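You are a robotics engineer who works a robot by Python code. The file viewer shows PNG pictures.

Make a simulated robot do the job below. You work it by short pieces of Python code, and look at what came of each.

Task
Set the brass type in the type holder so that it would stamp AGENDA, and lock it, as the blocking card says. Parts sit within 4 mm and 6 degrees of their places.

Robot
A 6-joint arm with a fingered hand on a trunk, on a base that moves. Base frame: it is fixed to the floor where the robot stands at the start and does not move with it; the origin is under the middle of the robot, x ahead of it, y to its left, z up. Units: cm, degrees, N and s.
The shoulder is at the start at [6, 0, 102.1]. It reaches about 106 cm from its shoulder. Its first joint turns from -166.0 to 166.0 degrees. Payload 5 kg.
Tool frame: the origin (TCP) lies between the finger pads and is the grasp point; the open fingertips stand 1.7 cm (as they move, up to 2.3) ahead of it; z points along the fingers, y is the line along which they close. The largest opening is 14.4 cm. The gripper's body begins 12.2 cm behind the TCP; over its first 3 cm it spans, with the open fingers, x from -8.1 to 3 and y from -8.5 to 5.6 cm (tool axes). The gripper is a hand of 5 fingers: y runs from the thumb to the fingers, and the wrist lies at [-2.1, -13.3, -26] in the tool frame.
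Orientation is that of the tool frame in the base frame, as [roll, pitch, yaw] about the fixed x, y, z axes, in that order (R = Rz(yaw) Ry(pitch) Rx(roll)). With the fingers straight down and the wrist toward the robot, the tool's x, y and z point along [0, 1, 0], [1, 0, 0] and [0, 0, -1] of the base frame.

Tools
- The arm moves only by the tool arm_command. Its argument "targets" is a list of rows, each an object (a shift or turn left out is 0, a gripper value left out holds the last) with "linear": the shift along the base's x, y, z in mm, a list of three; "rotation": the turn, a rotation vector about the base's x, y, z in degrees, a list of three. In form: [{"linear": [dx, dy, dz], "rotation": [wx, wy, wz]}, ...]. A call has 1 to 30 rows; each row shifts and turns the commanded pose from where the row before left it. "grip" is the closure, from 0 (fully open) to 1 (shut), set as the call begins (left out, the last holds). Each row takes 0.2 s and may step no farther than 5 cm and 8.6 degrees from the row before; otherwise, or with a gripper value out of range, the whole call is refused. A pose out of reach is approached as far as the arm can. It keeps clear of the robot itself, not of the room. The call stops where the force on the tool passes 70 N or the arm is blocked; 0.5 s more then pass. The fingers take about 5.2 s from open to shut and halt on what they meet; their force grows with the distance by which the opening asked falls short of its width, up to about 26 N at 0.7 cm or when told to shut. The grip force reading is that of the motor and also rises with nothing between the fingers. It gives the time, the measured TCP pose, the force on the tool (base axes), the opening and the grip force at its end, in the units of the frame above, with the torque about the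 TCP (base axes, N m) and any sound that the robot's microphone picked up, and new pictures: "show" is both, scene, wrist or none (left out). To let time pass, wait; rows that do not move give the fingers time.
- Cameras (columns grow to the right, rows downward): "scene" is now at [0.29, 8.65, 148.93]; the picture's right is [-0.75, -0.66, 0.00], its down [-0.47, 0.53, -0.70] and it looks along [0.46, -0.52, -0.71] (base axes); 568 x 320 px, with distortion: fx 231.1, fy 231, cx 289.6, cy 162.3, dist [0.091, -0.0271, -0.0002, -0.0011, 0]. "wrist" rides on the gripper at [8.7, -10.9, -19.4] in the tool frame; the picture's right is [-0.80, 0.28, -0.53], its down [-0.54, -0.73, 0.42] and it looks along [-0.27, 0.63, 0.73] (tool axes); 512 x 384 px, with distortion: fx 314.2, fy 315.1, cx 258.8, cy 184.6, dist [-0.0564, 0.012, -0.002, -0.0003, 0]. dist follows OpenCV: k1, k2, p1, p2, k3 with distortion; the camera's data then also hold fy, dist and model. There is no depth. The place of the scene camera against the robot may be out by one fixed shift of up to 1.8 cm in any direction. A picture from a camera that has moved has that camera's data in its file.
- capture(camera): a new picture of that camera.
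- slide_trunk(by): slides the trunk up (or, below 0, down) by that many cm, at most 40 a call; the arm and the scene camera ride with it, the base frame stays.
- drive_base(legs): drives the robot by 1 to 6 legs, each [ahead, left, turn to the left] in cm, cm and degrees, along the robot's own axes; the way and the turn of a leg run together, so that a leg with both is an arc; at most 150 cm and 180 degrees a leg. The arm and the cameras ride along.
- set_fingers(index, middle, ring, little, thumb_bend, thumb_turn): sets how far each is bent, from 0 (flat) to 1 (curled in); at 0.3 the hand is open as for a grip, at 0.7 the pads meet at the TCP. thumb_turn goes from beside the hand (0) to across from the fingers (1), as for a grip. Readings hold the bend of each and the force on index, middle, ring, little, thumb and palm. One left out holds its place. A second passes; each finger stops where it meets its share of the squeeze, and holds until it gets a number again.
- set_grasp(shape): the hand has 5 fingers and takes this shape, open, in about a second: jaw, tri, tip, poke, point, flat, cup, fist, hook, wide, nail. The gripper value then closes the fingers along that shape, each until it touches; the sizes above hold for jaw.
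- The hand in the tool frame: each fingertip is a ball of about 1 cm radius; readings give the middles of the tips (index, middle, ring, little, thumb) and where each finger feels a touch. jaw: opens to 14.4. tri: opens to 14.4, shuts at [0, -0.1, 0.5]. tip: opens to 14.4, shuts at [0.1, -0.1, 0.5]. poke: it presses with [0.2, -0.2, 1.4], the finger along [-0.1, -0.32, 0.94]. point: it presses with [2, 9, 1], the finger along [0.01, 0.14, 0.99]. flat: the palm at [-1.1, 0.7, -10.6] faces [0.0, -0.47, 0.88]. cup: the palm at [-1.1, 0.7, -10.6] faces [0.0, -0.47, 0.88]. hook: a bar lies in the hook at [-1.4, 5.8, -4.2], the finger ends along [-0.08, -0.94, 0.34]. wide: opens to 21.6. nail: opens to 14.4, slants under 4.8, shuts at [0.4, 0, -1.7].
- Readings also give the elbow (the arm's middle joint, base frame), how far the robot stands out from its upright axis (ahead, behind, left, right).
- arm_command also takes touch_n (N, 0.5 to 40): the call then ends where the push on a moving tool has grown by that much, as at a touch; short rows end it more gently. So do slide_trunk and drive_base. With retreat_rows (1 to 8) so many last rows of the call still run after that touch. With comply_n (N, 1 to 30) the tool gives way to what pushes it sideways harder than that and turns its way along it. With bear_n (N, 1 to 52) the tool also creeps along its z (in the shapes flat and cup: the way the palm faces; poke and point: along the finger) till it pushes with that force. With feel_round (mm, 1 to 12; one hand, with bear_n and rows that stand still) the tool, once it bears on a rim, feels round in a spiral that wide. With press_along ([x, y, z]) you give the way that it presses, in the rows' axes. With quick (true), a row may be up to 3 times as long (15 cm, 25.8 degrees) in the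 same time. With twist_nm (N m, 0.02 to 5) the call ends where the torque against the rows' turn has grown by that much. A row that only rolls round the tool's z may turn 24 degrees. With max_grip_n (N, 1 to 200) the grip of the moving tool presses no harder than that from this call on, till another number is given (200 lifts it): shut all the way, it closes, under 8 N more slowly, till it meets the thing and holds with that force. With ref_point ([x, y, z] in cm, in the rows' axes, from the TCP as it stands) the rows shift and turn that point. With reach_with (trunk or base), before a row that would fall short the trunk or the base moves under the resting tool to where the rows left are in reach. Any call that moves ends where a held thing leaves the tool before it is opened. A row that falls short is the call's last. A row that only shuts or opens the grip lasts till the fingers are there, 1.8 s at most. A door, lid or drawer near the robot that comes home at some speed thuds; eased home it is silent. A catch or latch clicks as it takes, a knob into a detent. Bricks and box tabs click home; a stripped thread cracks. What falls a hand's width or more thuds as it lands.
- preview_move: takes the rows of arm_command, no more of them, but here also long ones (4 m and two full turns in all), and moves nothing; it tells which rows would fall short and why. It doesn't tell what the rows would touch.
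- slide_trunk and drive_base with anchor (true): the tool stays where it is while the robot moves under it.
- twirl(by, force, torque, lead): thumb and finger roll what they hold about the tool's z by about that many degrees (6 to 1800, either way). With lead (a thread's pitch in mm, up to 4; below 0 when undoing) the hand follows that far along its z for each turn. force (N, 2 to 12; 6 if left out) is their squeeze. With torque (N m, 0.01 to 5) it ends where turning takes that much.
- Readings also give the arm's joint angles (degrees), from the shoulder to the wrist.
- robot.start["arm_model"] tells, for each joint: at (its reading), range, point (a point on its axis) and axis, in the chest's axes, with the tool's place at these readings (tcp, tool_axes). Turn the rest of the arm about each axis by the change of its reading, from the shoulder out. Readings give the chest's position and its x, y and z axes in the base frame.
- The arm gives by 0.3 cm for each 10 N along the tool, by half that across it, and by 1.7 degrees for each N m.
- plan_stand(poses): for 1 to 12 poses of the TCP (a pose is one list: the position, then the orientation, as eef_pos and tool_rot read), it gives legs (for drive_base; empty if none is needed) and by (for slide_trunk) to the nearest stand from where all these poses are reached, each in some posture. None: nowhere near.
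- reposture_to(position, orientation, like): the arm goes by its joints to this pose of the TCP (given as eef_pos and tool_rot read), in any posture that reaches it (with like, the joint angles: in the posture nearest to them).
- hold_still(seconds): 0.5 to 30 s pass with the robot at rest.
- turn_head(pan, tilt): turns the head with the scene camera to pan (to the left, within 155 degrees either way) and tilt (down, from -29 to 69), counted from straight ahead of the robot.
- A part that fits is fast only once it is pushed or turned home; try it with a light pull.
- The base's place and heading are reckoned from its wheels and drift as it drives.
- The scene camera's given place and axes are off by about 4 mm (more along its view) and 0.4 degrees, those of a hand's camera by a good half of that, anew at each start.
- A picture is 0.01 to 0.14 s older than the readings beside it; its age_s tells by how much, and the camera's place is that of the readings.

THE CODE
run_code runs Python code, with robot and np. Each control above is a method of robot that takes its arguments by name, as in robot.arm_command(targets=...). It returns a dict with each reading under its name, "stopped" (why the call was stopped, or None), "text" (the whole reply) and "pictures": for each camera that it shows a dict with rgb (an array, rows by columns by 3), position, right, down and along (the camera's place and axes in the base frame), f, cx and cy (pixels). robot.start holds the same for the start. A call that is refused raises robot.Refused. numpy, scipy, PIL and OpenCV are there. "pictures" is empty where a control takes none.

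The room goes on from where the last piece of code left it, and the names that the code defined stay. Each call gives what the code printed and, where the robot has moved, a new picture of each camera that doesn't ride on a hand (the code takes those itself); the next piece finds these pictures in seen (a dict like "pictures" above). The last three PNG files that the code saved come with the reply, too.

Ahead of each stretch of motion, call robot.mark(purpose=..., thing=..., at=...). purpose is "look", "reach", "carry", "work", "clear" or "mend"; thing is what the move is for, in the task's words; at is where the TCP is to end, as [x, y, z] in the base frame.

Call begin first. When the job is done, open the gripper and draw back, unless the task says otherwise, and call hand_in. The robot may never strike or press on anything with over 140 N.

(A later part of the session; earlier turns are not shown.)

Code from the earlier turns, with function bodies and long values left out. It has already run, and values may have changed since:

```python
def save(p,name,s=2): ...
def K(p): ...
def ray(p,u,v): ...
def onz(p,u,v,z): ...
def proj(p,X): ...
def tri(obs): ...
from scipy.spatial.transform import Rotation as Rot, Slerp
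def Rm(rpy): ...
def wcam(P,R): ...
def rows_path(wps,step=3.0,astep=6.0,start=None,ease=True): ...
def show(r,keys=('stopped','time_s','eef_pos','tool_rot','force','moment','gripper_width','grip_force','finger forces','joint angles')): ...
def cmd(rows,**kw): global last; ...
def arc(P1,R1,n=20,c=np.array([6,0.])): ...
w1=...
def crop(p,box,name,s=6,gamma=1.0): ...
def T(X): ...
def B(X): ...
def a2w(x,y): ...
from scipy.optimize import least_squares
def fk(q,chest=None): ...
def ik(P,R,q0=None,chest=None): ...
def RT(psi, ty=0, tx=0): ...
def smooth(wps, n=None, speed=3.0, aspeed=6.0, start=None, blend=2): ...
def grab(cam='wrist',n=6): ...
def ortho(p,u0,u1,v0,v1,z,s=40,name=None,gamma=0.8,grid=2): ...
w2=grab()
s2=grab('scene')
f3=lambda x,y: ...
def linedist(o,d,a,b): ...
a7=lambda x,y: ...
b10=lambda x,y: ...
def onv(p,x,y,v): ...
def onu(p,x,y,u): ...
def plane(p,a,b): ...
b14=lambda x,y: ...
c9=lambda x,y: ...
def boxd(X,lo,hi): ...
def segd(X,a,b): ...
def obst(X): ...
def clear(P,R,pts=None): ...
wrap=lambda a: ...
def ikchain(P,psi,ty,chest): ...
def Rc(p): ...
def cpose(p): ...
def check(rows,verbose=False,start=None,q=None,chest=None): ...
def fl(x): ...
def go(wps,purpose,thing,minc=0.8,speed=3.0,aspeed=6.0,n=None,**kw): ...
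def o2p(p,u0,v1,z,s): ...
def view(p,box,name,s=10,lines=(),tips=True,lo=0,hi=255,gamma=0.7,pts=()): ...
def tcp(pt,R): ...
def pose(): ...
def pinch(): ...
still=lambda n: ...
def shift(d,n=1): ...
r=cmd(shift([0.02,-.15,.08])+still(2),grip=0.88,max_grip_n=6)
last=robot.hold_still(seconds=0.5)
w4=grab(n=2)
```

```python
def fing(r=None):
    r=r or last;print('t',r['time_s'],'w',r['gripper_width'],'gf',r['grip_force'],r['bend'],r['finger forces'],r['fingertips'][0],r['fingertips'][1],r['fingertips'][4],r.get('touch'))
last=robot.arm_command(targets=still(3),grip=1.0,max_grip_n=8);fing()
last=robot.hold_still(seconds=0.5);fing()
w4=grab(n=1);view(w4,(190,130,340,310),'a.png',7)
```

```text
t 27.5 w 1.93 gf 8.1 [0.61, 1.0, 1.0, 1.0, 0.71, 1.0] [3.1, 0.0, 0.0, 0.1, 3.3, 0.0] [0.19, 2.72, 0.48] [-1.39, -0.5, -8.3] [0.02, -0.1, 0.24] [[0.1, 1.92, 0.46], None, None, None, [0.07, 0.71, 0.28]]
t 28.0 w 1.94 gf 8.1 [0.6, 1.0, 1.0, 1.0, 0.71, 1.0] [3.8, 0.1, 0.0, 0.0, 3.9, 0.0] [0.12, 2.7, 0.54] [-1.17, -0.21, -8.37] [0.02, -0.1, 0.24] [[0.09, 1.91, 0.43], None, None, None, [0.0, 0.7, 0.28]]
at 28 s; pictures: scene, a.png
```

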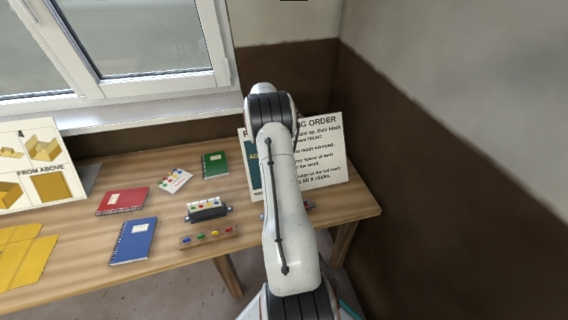

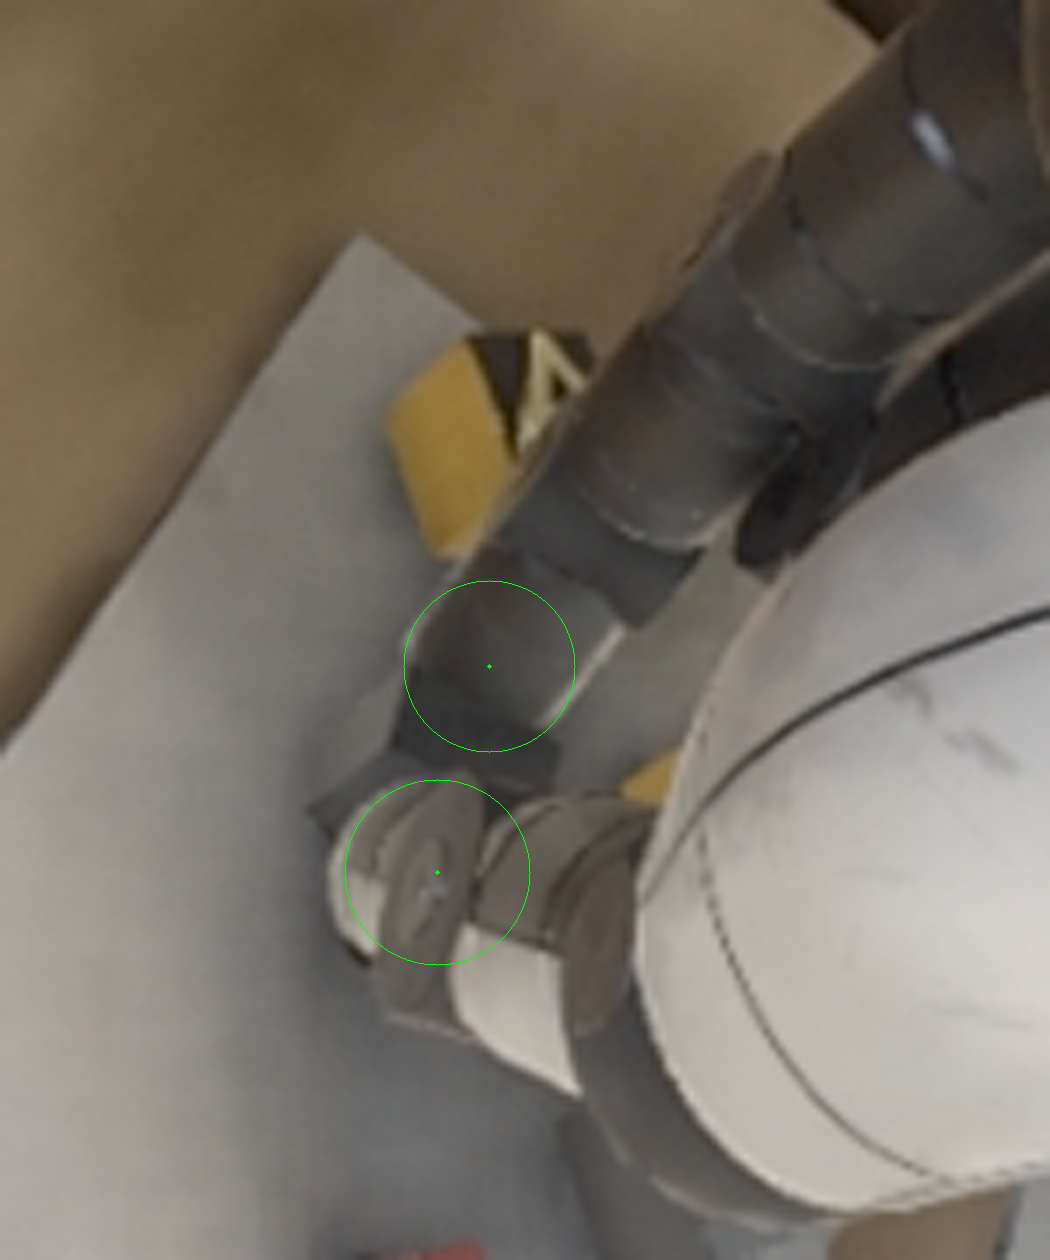

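```python
P,R=pose();Pt=T(P)
r=go([(Pt+[0,0,2],R),(Pt+[0,0.3,12],R)],'carry','grey spacer',speed=1.8);fing()
w5=grab(n=1);V5=view(w5,(215,200,295,290),'a.png',13,hi=160)
```

```text
rows 9 worst (2.0, 'sill', 'cam', 0) end (4.5, 'wall', 'cam') [ 38  45   0  65 -64  75  74]
{'stopped': None, 'time_s': 30.3, 'eef_pos': [56.75, -56.46, 88.69], 'tool_rot': [177.1, -2.8, -23.4], 'force': [-0.4, 0.0, -0.9], 'moment': [-0.01, -0.01, 0.01], 'gripper_width': 1.92, 'grip_force': 8.2, 'finger forces': [3.8, 0.0, 0.0, 0.1, 3.8, 0.0], 'joint angles': [38.0, 45.0, 0.0, 65.1, -64.2, 74.6, 73.6]}
t 30.3 w 1.92 gf 8.2 [0.6, 1.0, 1.0, 1.0, 0.71, 1.0] [3.8, 0.0, 0.0, 0.1, 3.8, 0.0] [0.12, 2.7, 0.54] [-1.24, -0.29, -8.29] [-0.25, -0.24, 0.2] [[-0.01, 1.92, 0.42], None, None, None, [-0.11, 0.66, 0.27]]
at 30 s; pictures: scene, a.png
```

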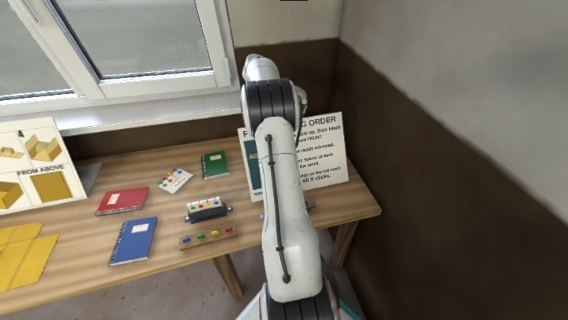

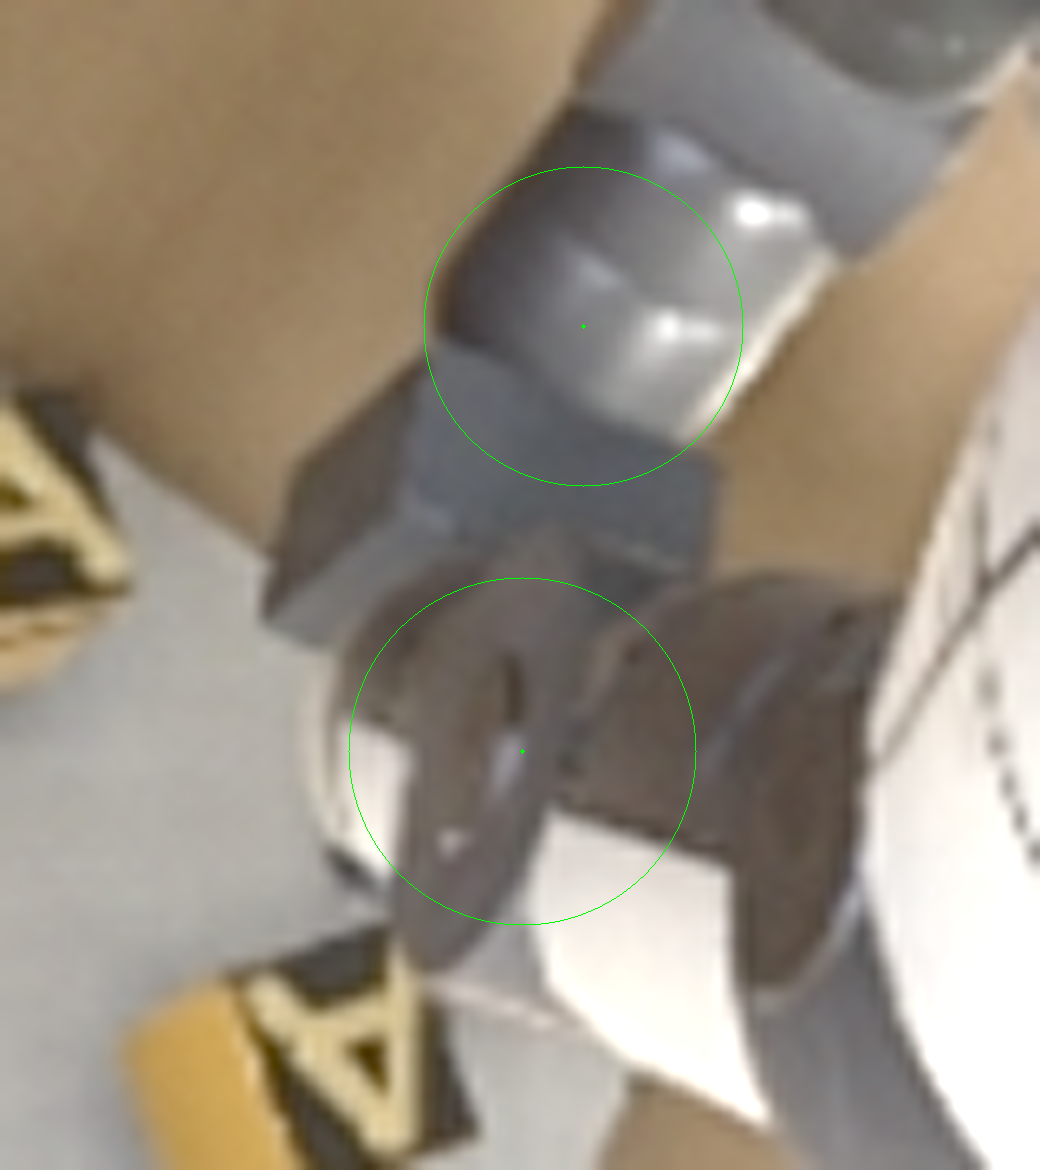

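```python
R=RT(-90,3,-3)
r=go([((15,77,98),RT(-80,3,-3)),((12,71,102.5),RT(-82,3,-3)),((6,60,102),RT(-85,3,-3)),((-4,41.5,88),R)],'carry','grey spacer',speed=3.2);fing()
w6=grab(n=4);crop(w6,(0,0,512,384),'w.png',3,0.8);ortho(w6,-9,17,35,48,76.0,55,'a.png',0.7,1);print(w6['sd'])
V6=view(w6,(215,200,295,290),'b.png',13,hi=200)
```

```text
rows 20 worst (2.1, 'card', 'load', 8) end (8.1, 'other', 'tip') [  8  -1   0 133 -64  84 113]
{'stopped': None, 'time_s': 35.4, 'eef_pos': [36.84, -19.76, 87.99], 'tool_rot': [176.8, -3.0, -33.1], 'force': [-0.1, 0.3, -0.2], 'moment': [0.02, 0.0, 0.03], 'gripper_width': 1.63, 'grip_force': 7.8, 'finger forces': [4.4, 0.0, 0.1, 0.0, 4.3, 0.1], 'joint angles': [8.8, -1.3, 0.0, 133.1, -63.9, 83.2, 112.8]}
t 35.4 w 1.63 gf 7.8 [0.6, 1.0, 1.0, 1.0, 0.7, 1.0] [4.4, 0.0, 0.1, 0.0, 4.3, 0.1] [0.24, 2.69, 0.5] [-1.24, -0.29, -8.29] [-0.25, -0.24, 0.2] [[-0.04, 1.98, 0.58], None, None, None, [-0.07, 0.84, 0.27]]
2.7122867107391357
at 35 s; pictures: scene, w.png, a.png, b.png
```

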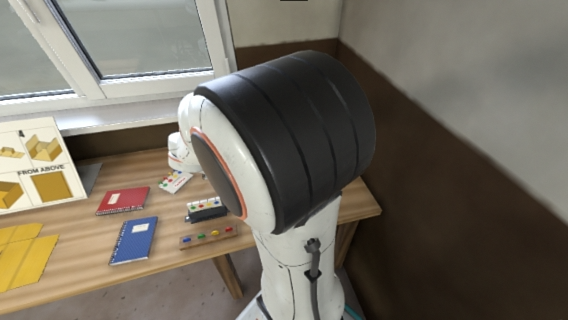

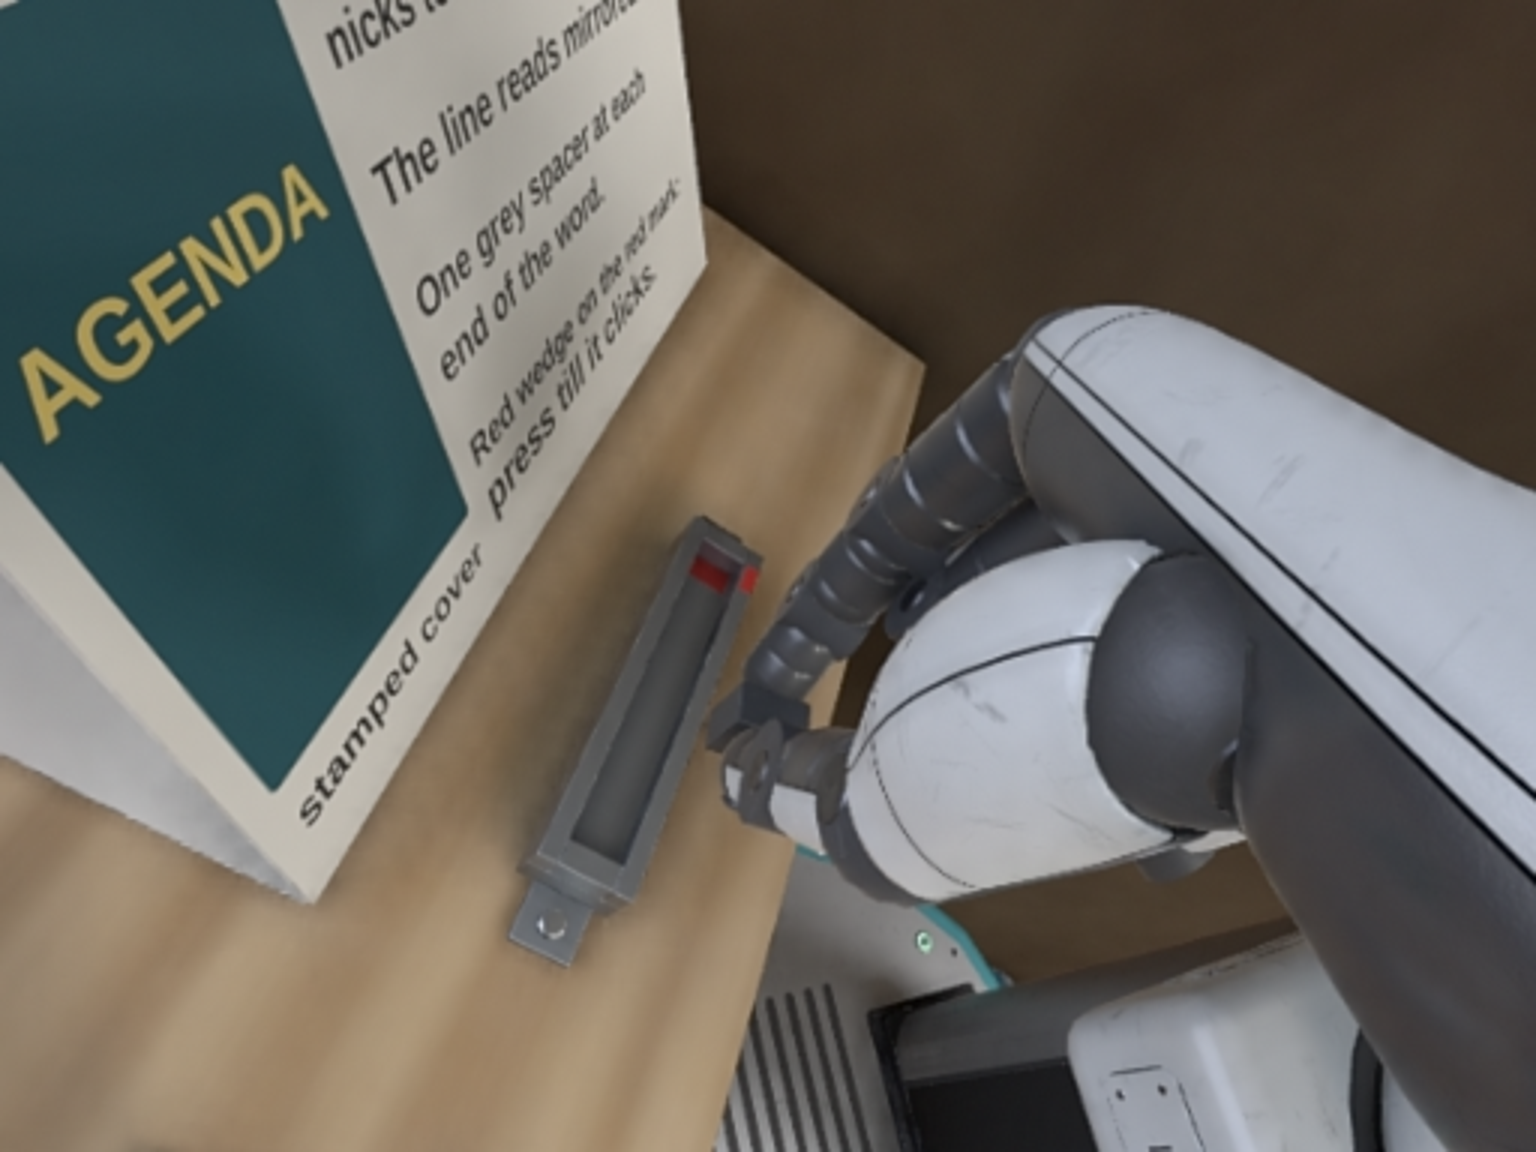

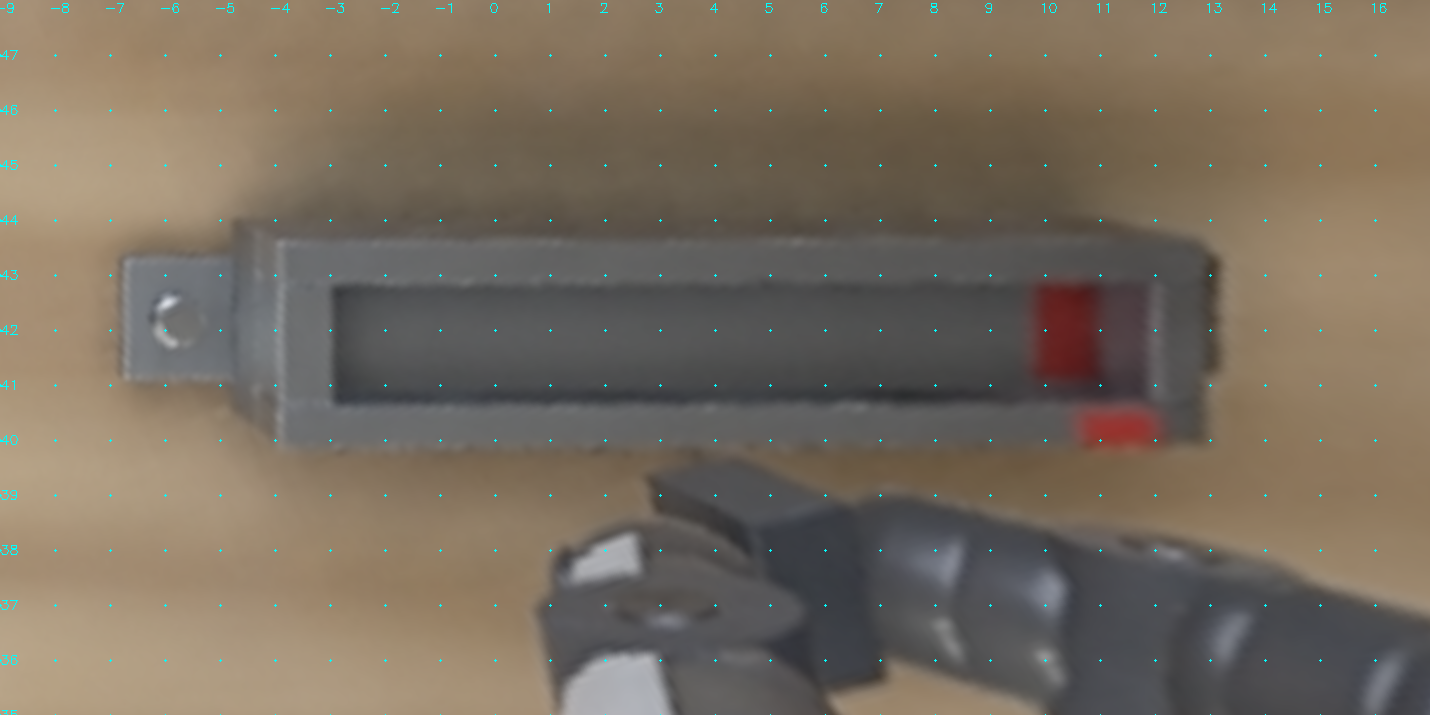

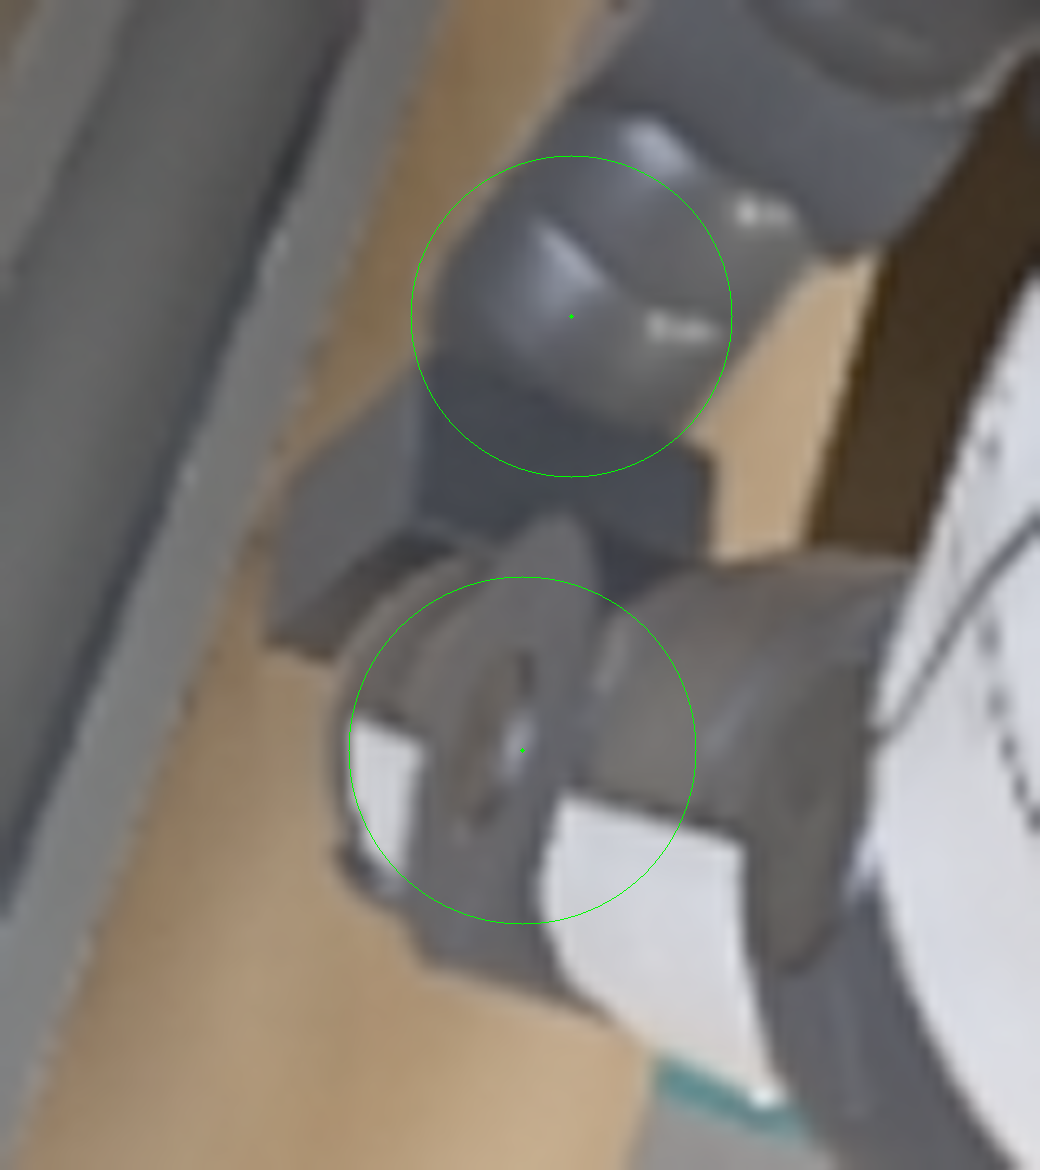

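```python
O6=o2p(w6,-9,48,76.0,55)
for nm,o in dict(topFR=[(w2,*b14(570,335)),(w1,*c9(1290,135)),O6(1207,243)],inFR=[(w2,*b14(562,468)),(w1,*c9(1232,200)),O6(1150,283)],topNR=[(w2,*b14(755,590)),O6(1207,445)],topFL=[(w1,*c9(100,338)),O6(277,238)],
   redNL=[(w2,*b14(550,662)),O6(1035,380)],redNR=[(w2,*b14(603,578)),O6(1100,380)],redtop=[(w2,*b14(682,608)),O6(1160,408)],cardBL=[(w1,*f3(56,1020)),(w6,*f3(313,903))],tabNR=[(w6,*f3(923,365)),(s2,170+1272/6-.5,200+62/6-.5)]).items():
    X,e=tri(o);print(nm,T(X).round(2),e)
print('floor z',onv(*O6(1035,380),40.75),'outer bottom',onu(*O6(232,218),-3.97),onv(*O6(232,218),43.67))
def boxpts(d): return np.array([[sx*d[0]/2,sy*d[1]/2,h*d[2]] for h in(0,1) for sx,sy in((1,1),(-1,1),(-1,-1),(1,-1))])  # z down from the top face
def boxlines(C,col=(255,0,255)): return [(C[[0,1,2,3,0]],col),(C[[4,5,6,7,4]],col)]+[(C[[i,i+4]],col) for i in range(4)]
def fit_hand(p,obs,d,yc,R0=Rot.identity(),wy=10,wr=0.05):
    P,R=cpose(p);Bp=boxpts(d)
    def C(x): return x[:3]+(Rot.from_rotvec(x[3:6],degrees=True)*R0).apply(Bp)
    def f(x):
        q=proj(p,P+R.apply(C(x)));mid=x[:3]+(Rot.from_rotvec(x[3:6],degrees=True)*R0).apply([0,0,.35])
        return np.r_[np.concatenate([q[i]-o[1:] for i,o in obs.items()]),wy*(mid[1]-yc),wr*x[3:6]]
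    s=least_squares(f,np.r_[0,yc,0,0,0,0]);x=s.x;print('in hand',x.round(2),'res',s.fun.round(1))
    return x[:3],Rot.from_rotvec(x[3:6],degrees=True)*R0,P+R.apply(C(x))
fit_hand(w5,{0:V5(435,335),1:V5(722,462),3:V5(405,510),7:V5(260,620),4:V5(298,460)},(2,1,1.8),1.3)
hp,hR,C=fit_hand(w6,{0:V6(428,350),1:V6(718,455),3:V6(415,528),7:V6(262,645),4:V6(283,475)},(2,1,1.8),1.3)
_=view(w6,(215,200,295,290),'b.png',13,hi=160,lines=boxlines(C))
crop(w6,(160,160,270,330),'a.png',7,0.6)
```

```text
topFR [12.99 43.62 75.89] [array([ 0.6, -0.1]), array([-0.4,  0.1]), array([-0.5,  0.1])]
inFR [11.87 42.85 76.04] [array([ 0.4, -0.3]), array([-0.6, -0.1]), array([0. , 0.1])]
topNR [12.57 40.07 76.35] [array([0.3, 0.1]), array([-0.4,  0.1])]
topFL [-3.9  43.62 75.81] [array([ 0.1, -0.2]), array([0.1, 0.1])]
redNL [10.56 40.88 75.05] [array([0.2, 0.1]), array([-0.4,  0.1])]
redNR [11.67 40.94 75.12] [array([0.5, 0.2]), array([-0.7,  0.2])]
redtop [11.77 40.71 76.31] [array([0.2, 0.1]), array([-0.3,  0.1])]
cardBL [-7.88 48.96 74.03] [array([ 0.1, -0.3]), array([0.3, 0.2])]
tabNR [38.52 33.65 73.38] [array([ 0. , -1.7]), array([-0.4,  0.8])]
floor z [10.90238343 40.75       74.67722778] outer bottom [-3.97       43.65353327 73.69093138] [-4.00457967 43.67       73.78927192]
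in hand [ 0.16  1.29 -0.08  2.94 -3.15 -9.9 ] res [-0.3  1.2 -0.2  0.   0.2 -0.8  0.7 -0.9 -0.3  0.3 -0.3  0.1 -0.2 -0.5]
in hand [  0.12   1.29  -0.04   4.45  -1.71 -14.69] res [-0.2  1.1 -0.5  0.   0.2 -0.7  0.6 -1.2 -0.1  0.5 -0.4  0.2 -0.1 -0.7]
at 35 s; pictures: b.png, a.png
```

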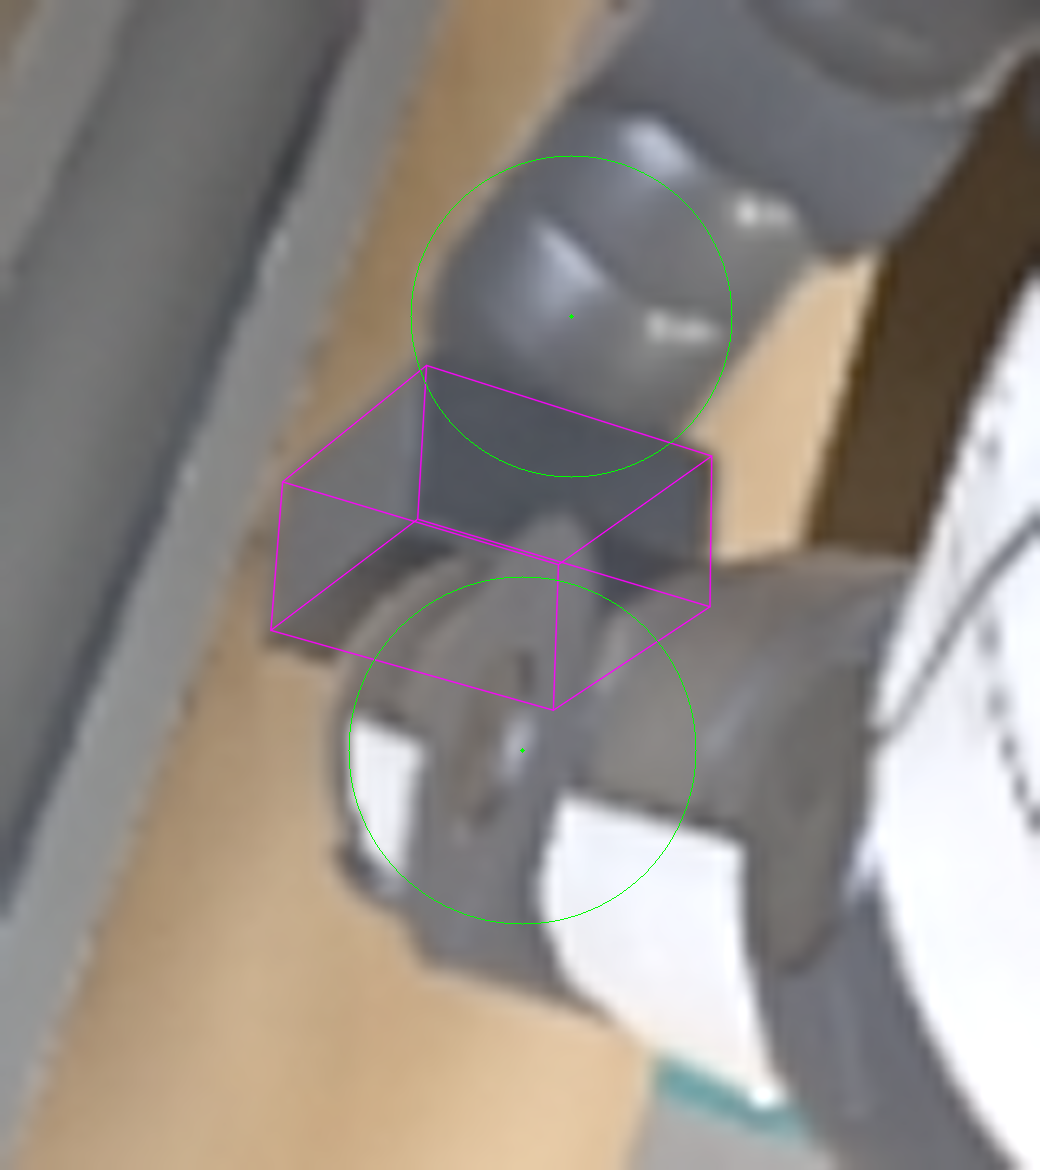

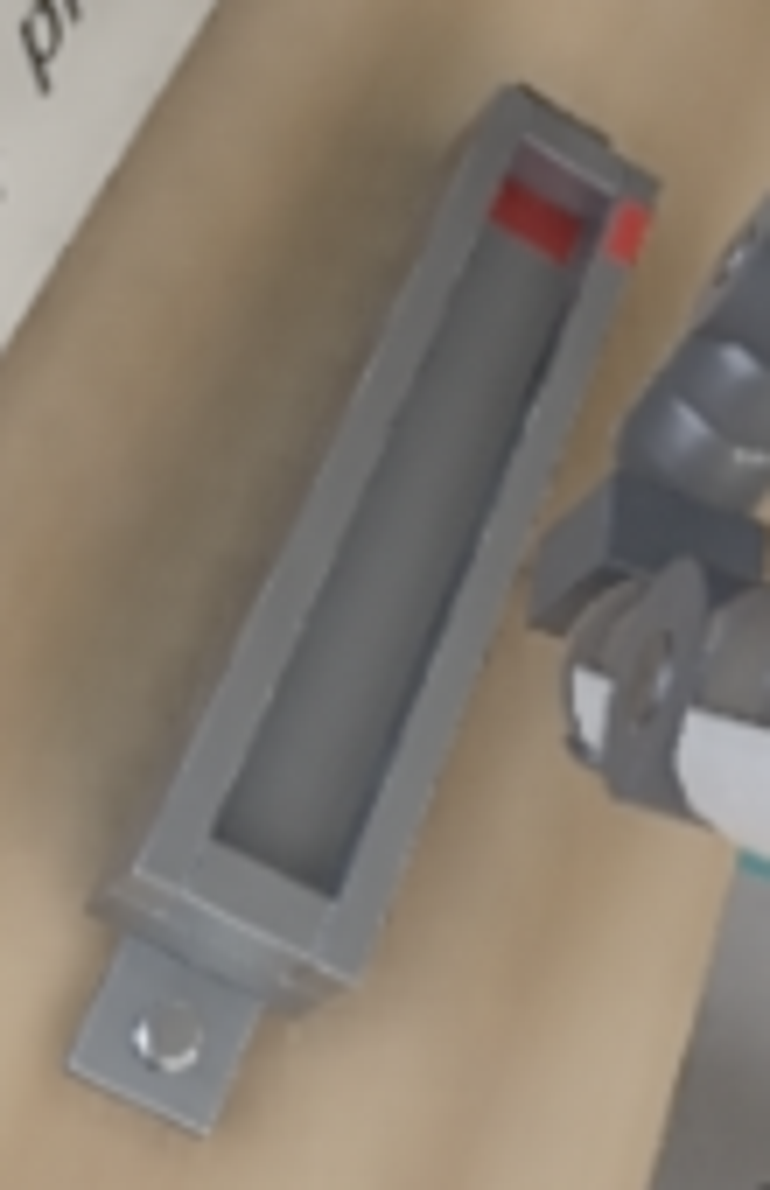

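```python
DS=(2,1.2,1.8)
hp,hR,C=fit_hand(w6,{0:V6(428,350),1:V6(718,455),3:V6(415,528),7:V6(262,645),4:V6(283,475)},DS,1.3)
def held_to(top,Rp):
    R=Rp*hR.inv();return np.array(top,float)-T(R.apply(hp)),R
r=go([held_to((-2.15,41.76,80.5),RT(-90)),held_to((-2.15,41.76,78.5),RT(-90))],'carry','grey spacer',speed=2.0,aspeed=4);fing()
w7=grab(n=2);V7=view(w7,(215,200,295,290),'b.png',13,hi=170,tips=False)
P,R=cpose(w7);C=P+R.apply(hp+hR.apply(boxpts(DS)));print(T(C).round(2))
CH=[(B([[-2.95,40.66,76],[11.95,40.66,76],[11.95,42.86,76],[-2.95,42.86,76],[-2.95,40.66,76]]),(0,255,255)),(B([[-3.95,39.86,76],[12.95,39.86,76],[12.95,43.66,76],[-3.95,43.66,76],[-3.95,39.86,76]]),(0,255,255))]
_=view(w7,(205,150,325,300),'a.png',8,hi=200,lines=boxlines(C)+CH)
```

```text
in hand [  0.07   1.32   0.06   6.22  -1.7  -11.61] res [ 0.2 -0.  -0.5  0.1 -0.1 -0.1  0.2  0.1  0.2 -0.1 -0.1  0.3 -0.1 -0.6]
rows 7 worst (2.5, 'other', 'thumb', 6) end (2.5, 'other', 'thumb') [  9  18   0 128 -61  79 130]
{'stopped': None, 'time_s': 37.3, 'eef_pos': [36.74, -20.04, 78.44], 'tool_rot': [173.9, -2.6, -45.0], 'force': [0.5, 0.2, 0.2], 'moment': [0.02, 0.02, -0.01], 'gripper_width': 1.63, 'grip_force': 8.0, 'finger forces': [4.5, 0.0, 0.0, 0.0, 4.4, 0.1], 'joint angles': [9.3, 17.2, 0.0, 128.9, -61.1, 78.6, 130.8]}
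t 37.3 w 1.63 gf 8.0 [0.6, 1.0, 1.0, 1.0, 0.7, 1.0] [4.5, 0.0, 0.0, 0.0, 4.4, 0.1] [0.24, 2.69, 0.5] [-1.24, -0.29, -8.29] [-0.21, -0.01, 0.25] [[0.04, 1.99, 0.48], None, None, None, [0.05, 0.81, 0.34]]
[[-1.54 42.67 78.64]
 [-1.54 40.67 78.63]
 [-2.74 40.67 78.63]
 [-2.74 42.67 78.64]
 [-1.53 42.68 76.84]
 [-1.53 40.68 76.83]
 [-2.73 40.68 76.83]
 [-2.73 42.68 76.84]]
at 37 s; pictures: scene, b.png, a.png
```

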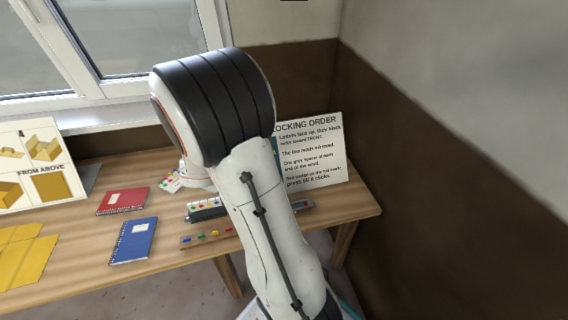

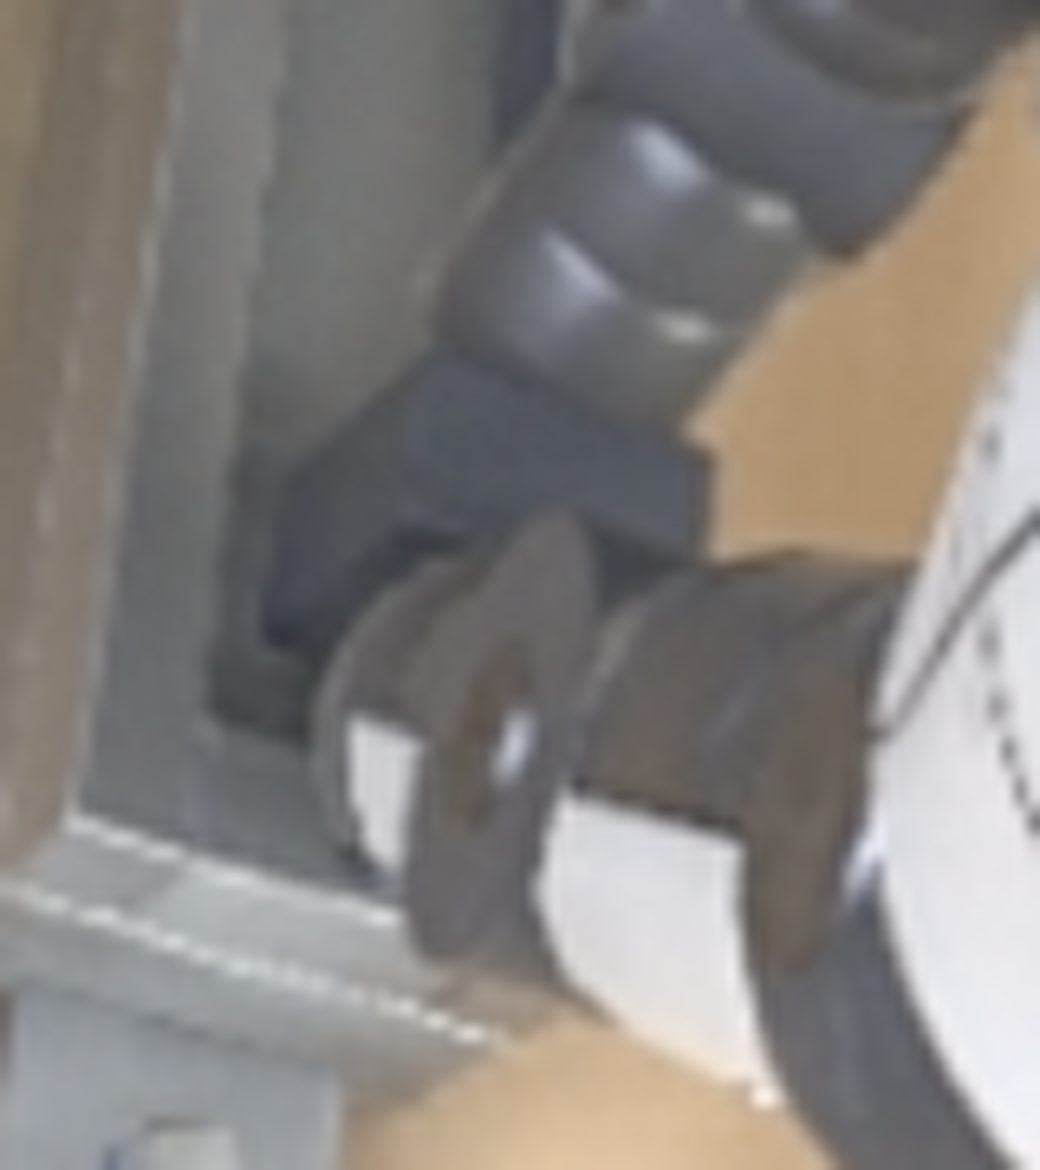

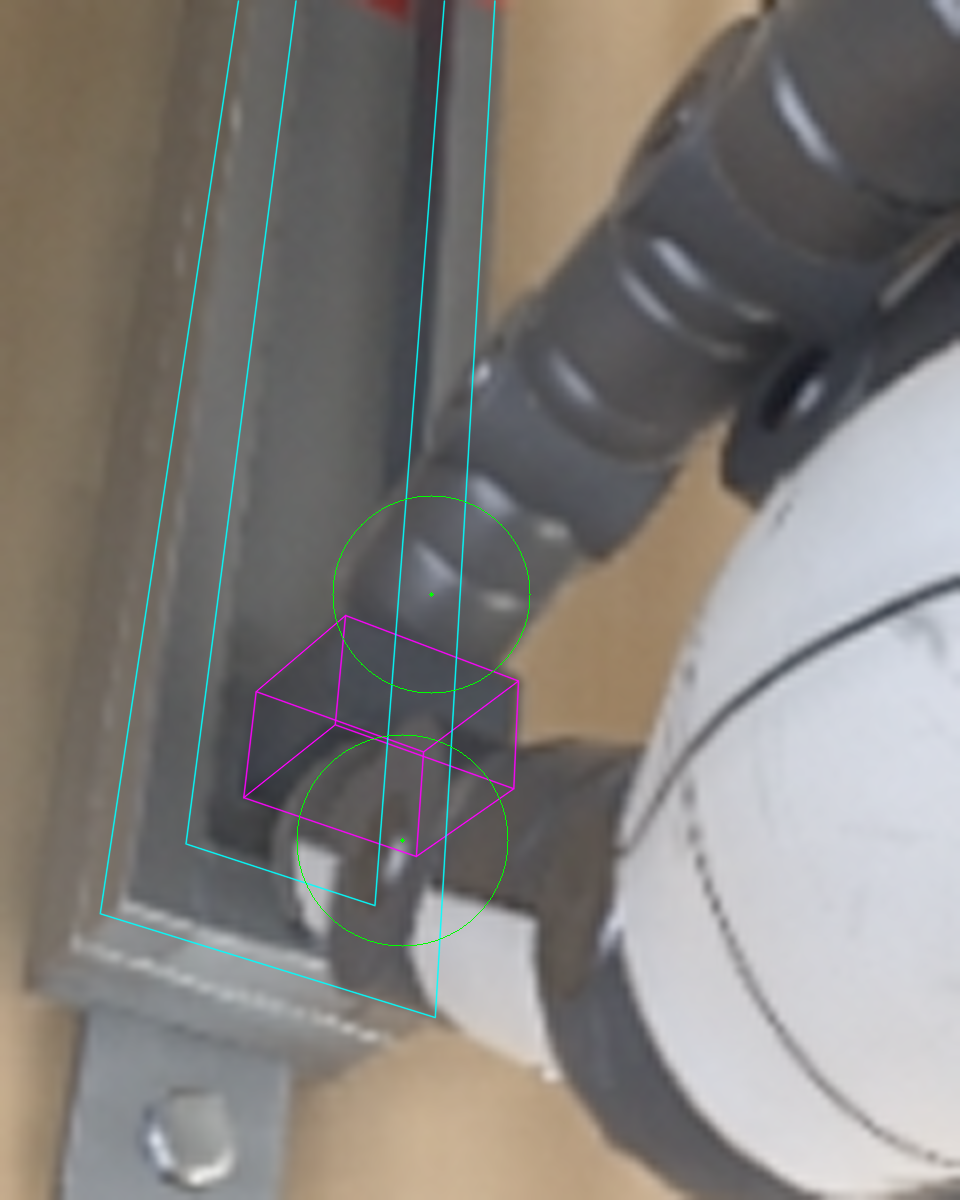

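```python
w7=grab(n=6);print(w7['sd'])
A7=view(w7,(200,120,300,300),'a.png',8,hi=200,tips=False)
A6=view(w6,(165,265,225,325),'b.png',16,lo=20,hi=170,tips=False)
A6b=view(w6,(215,165,265,215),'c.png',18,lo=20,hi=150,tips=False)
for nm,o in dict(inFL=[V7(205,718),O6(332,284)],outFL=[V7(68,822),O6(277,238)]).items():
    X,e=tri(o);print(nm,T(X).round(2),e)
print(T(w6['position']),T(w7['position']),T(w2['position']),T(w1['position']))
```

```text
2.358069896697998
inFL [-3.3  43.   76.81] [array([ 0. , -0.1]), array([-0.,  0.])]
outFL [-4.34 43.87 77.04] [array([0.1, 0.2]), array([-0. , -0.2])]
[-15.73175811  49.25444738 107.14      ] [-14.51330281  52.16603916  97.06      ] [ -2.87897176  72.30680481 123.85      ] [ -5.1893018  46.5634411 126.72     ]
at 37 s; pictures: a.png, b.png, c.png
```

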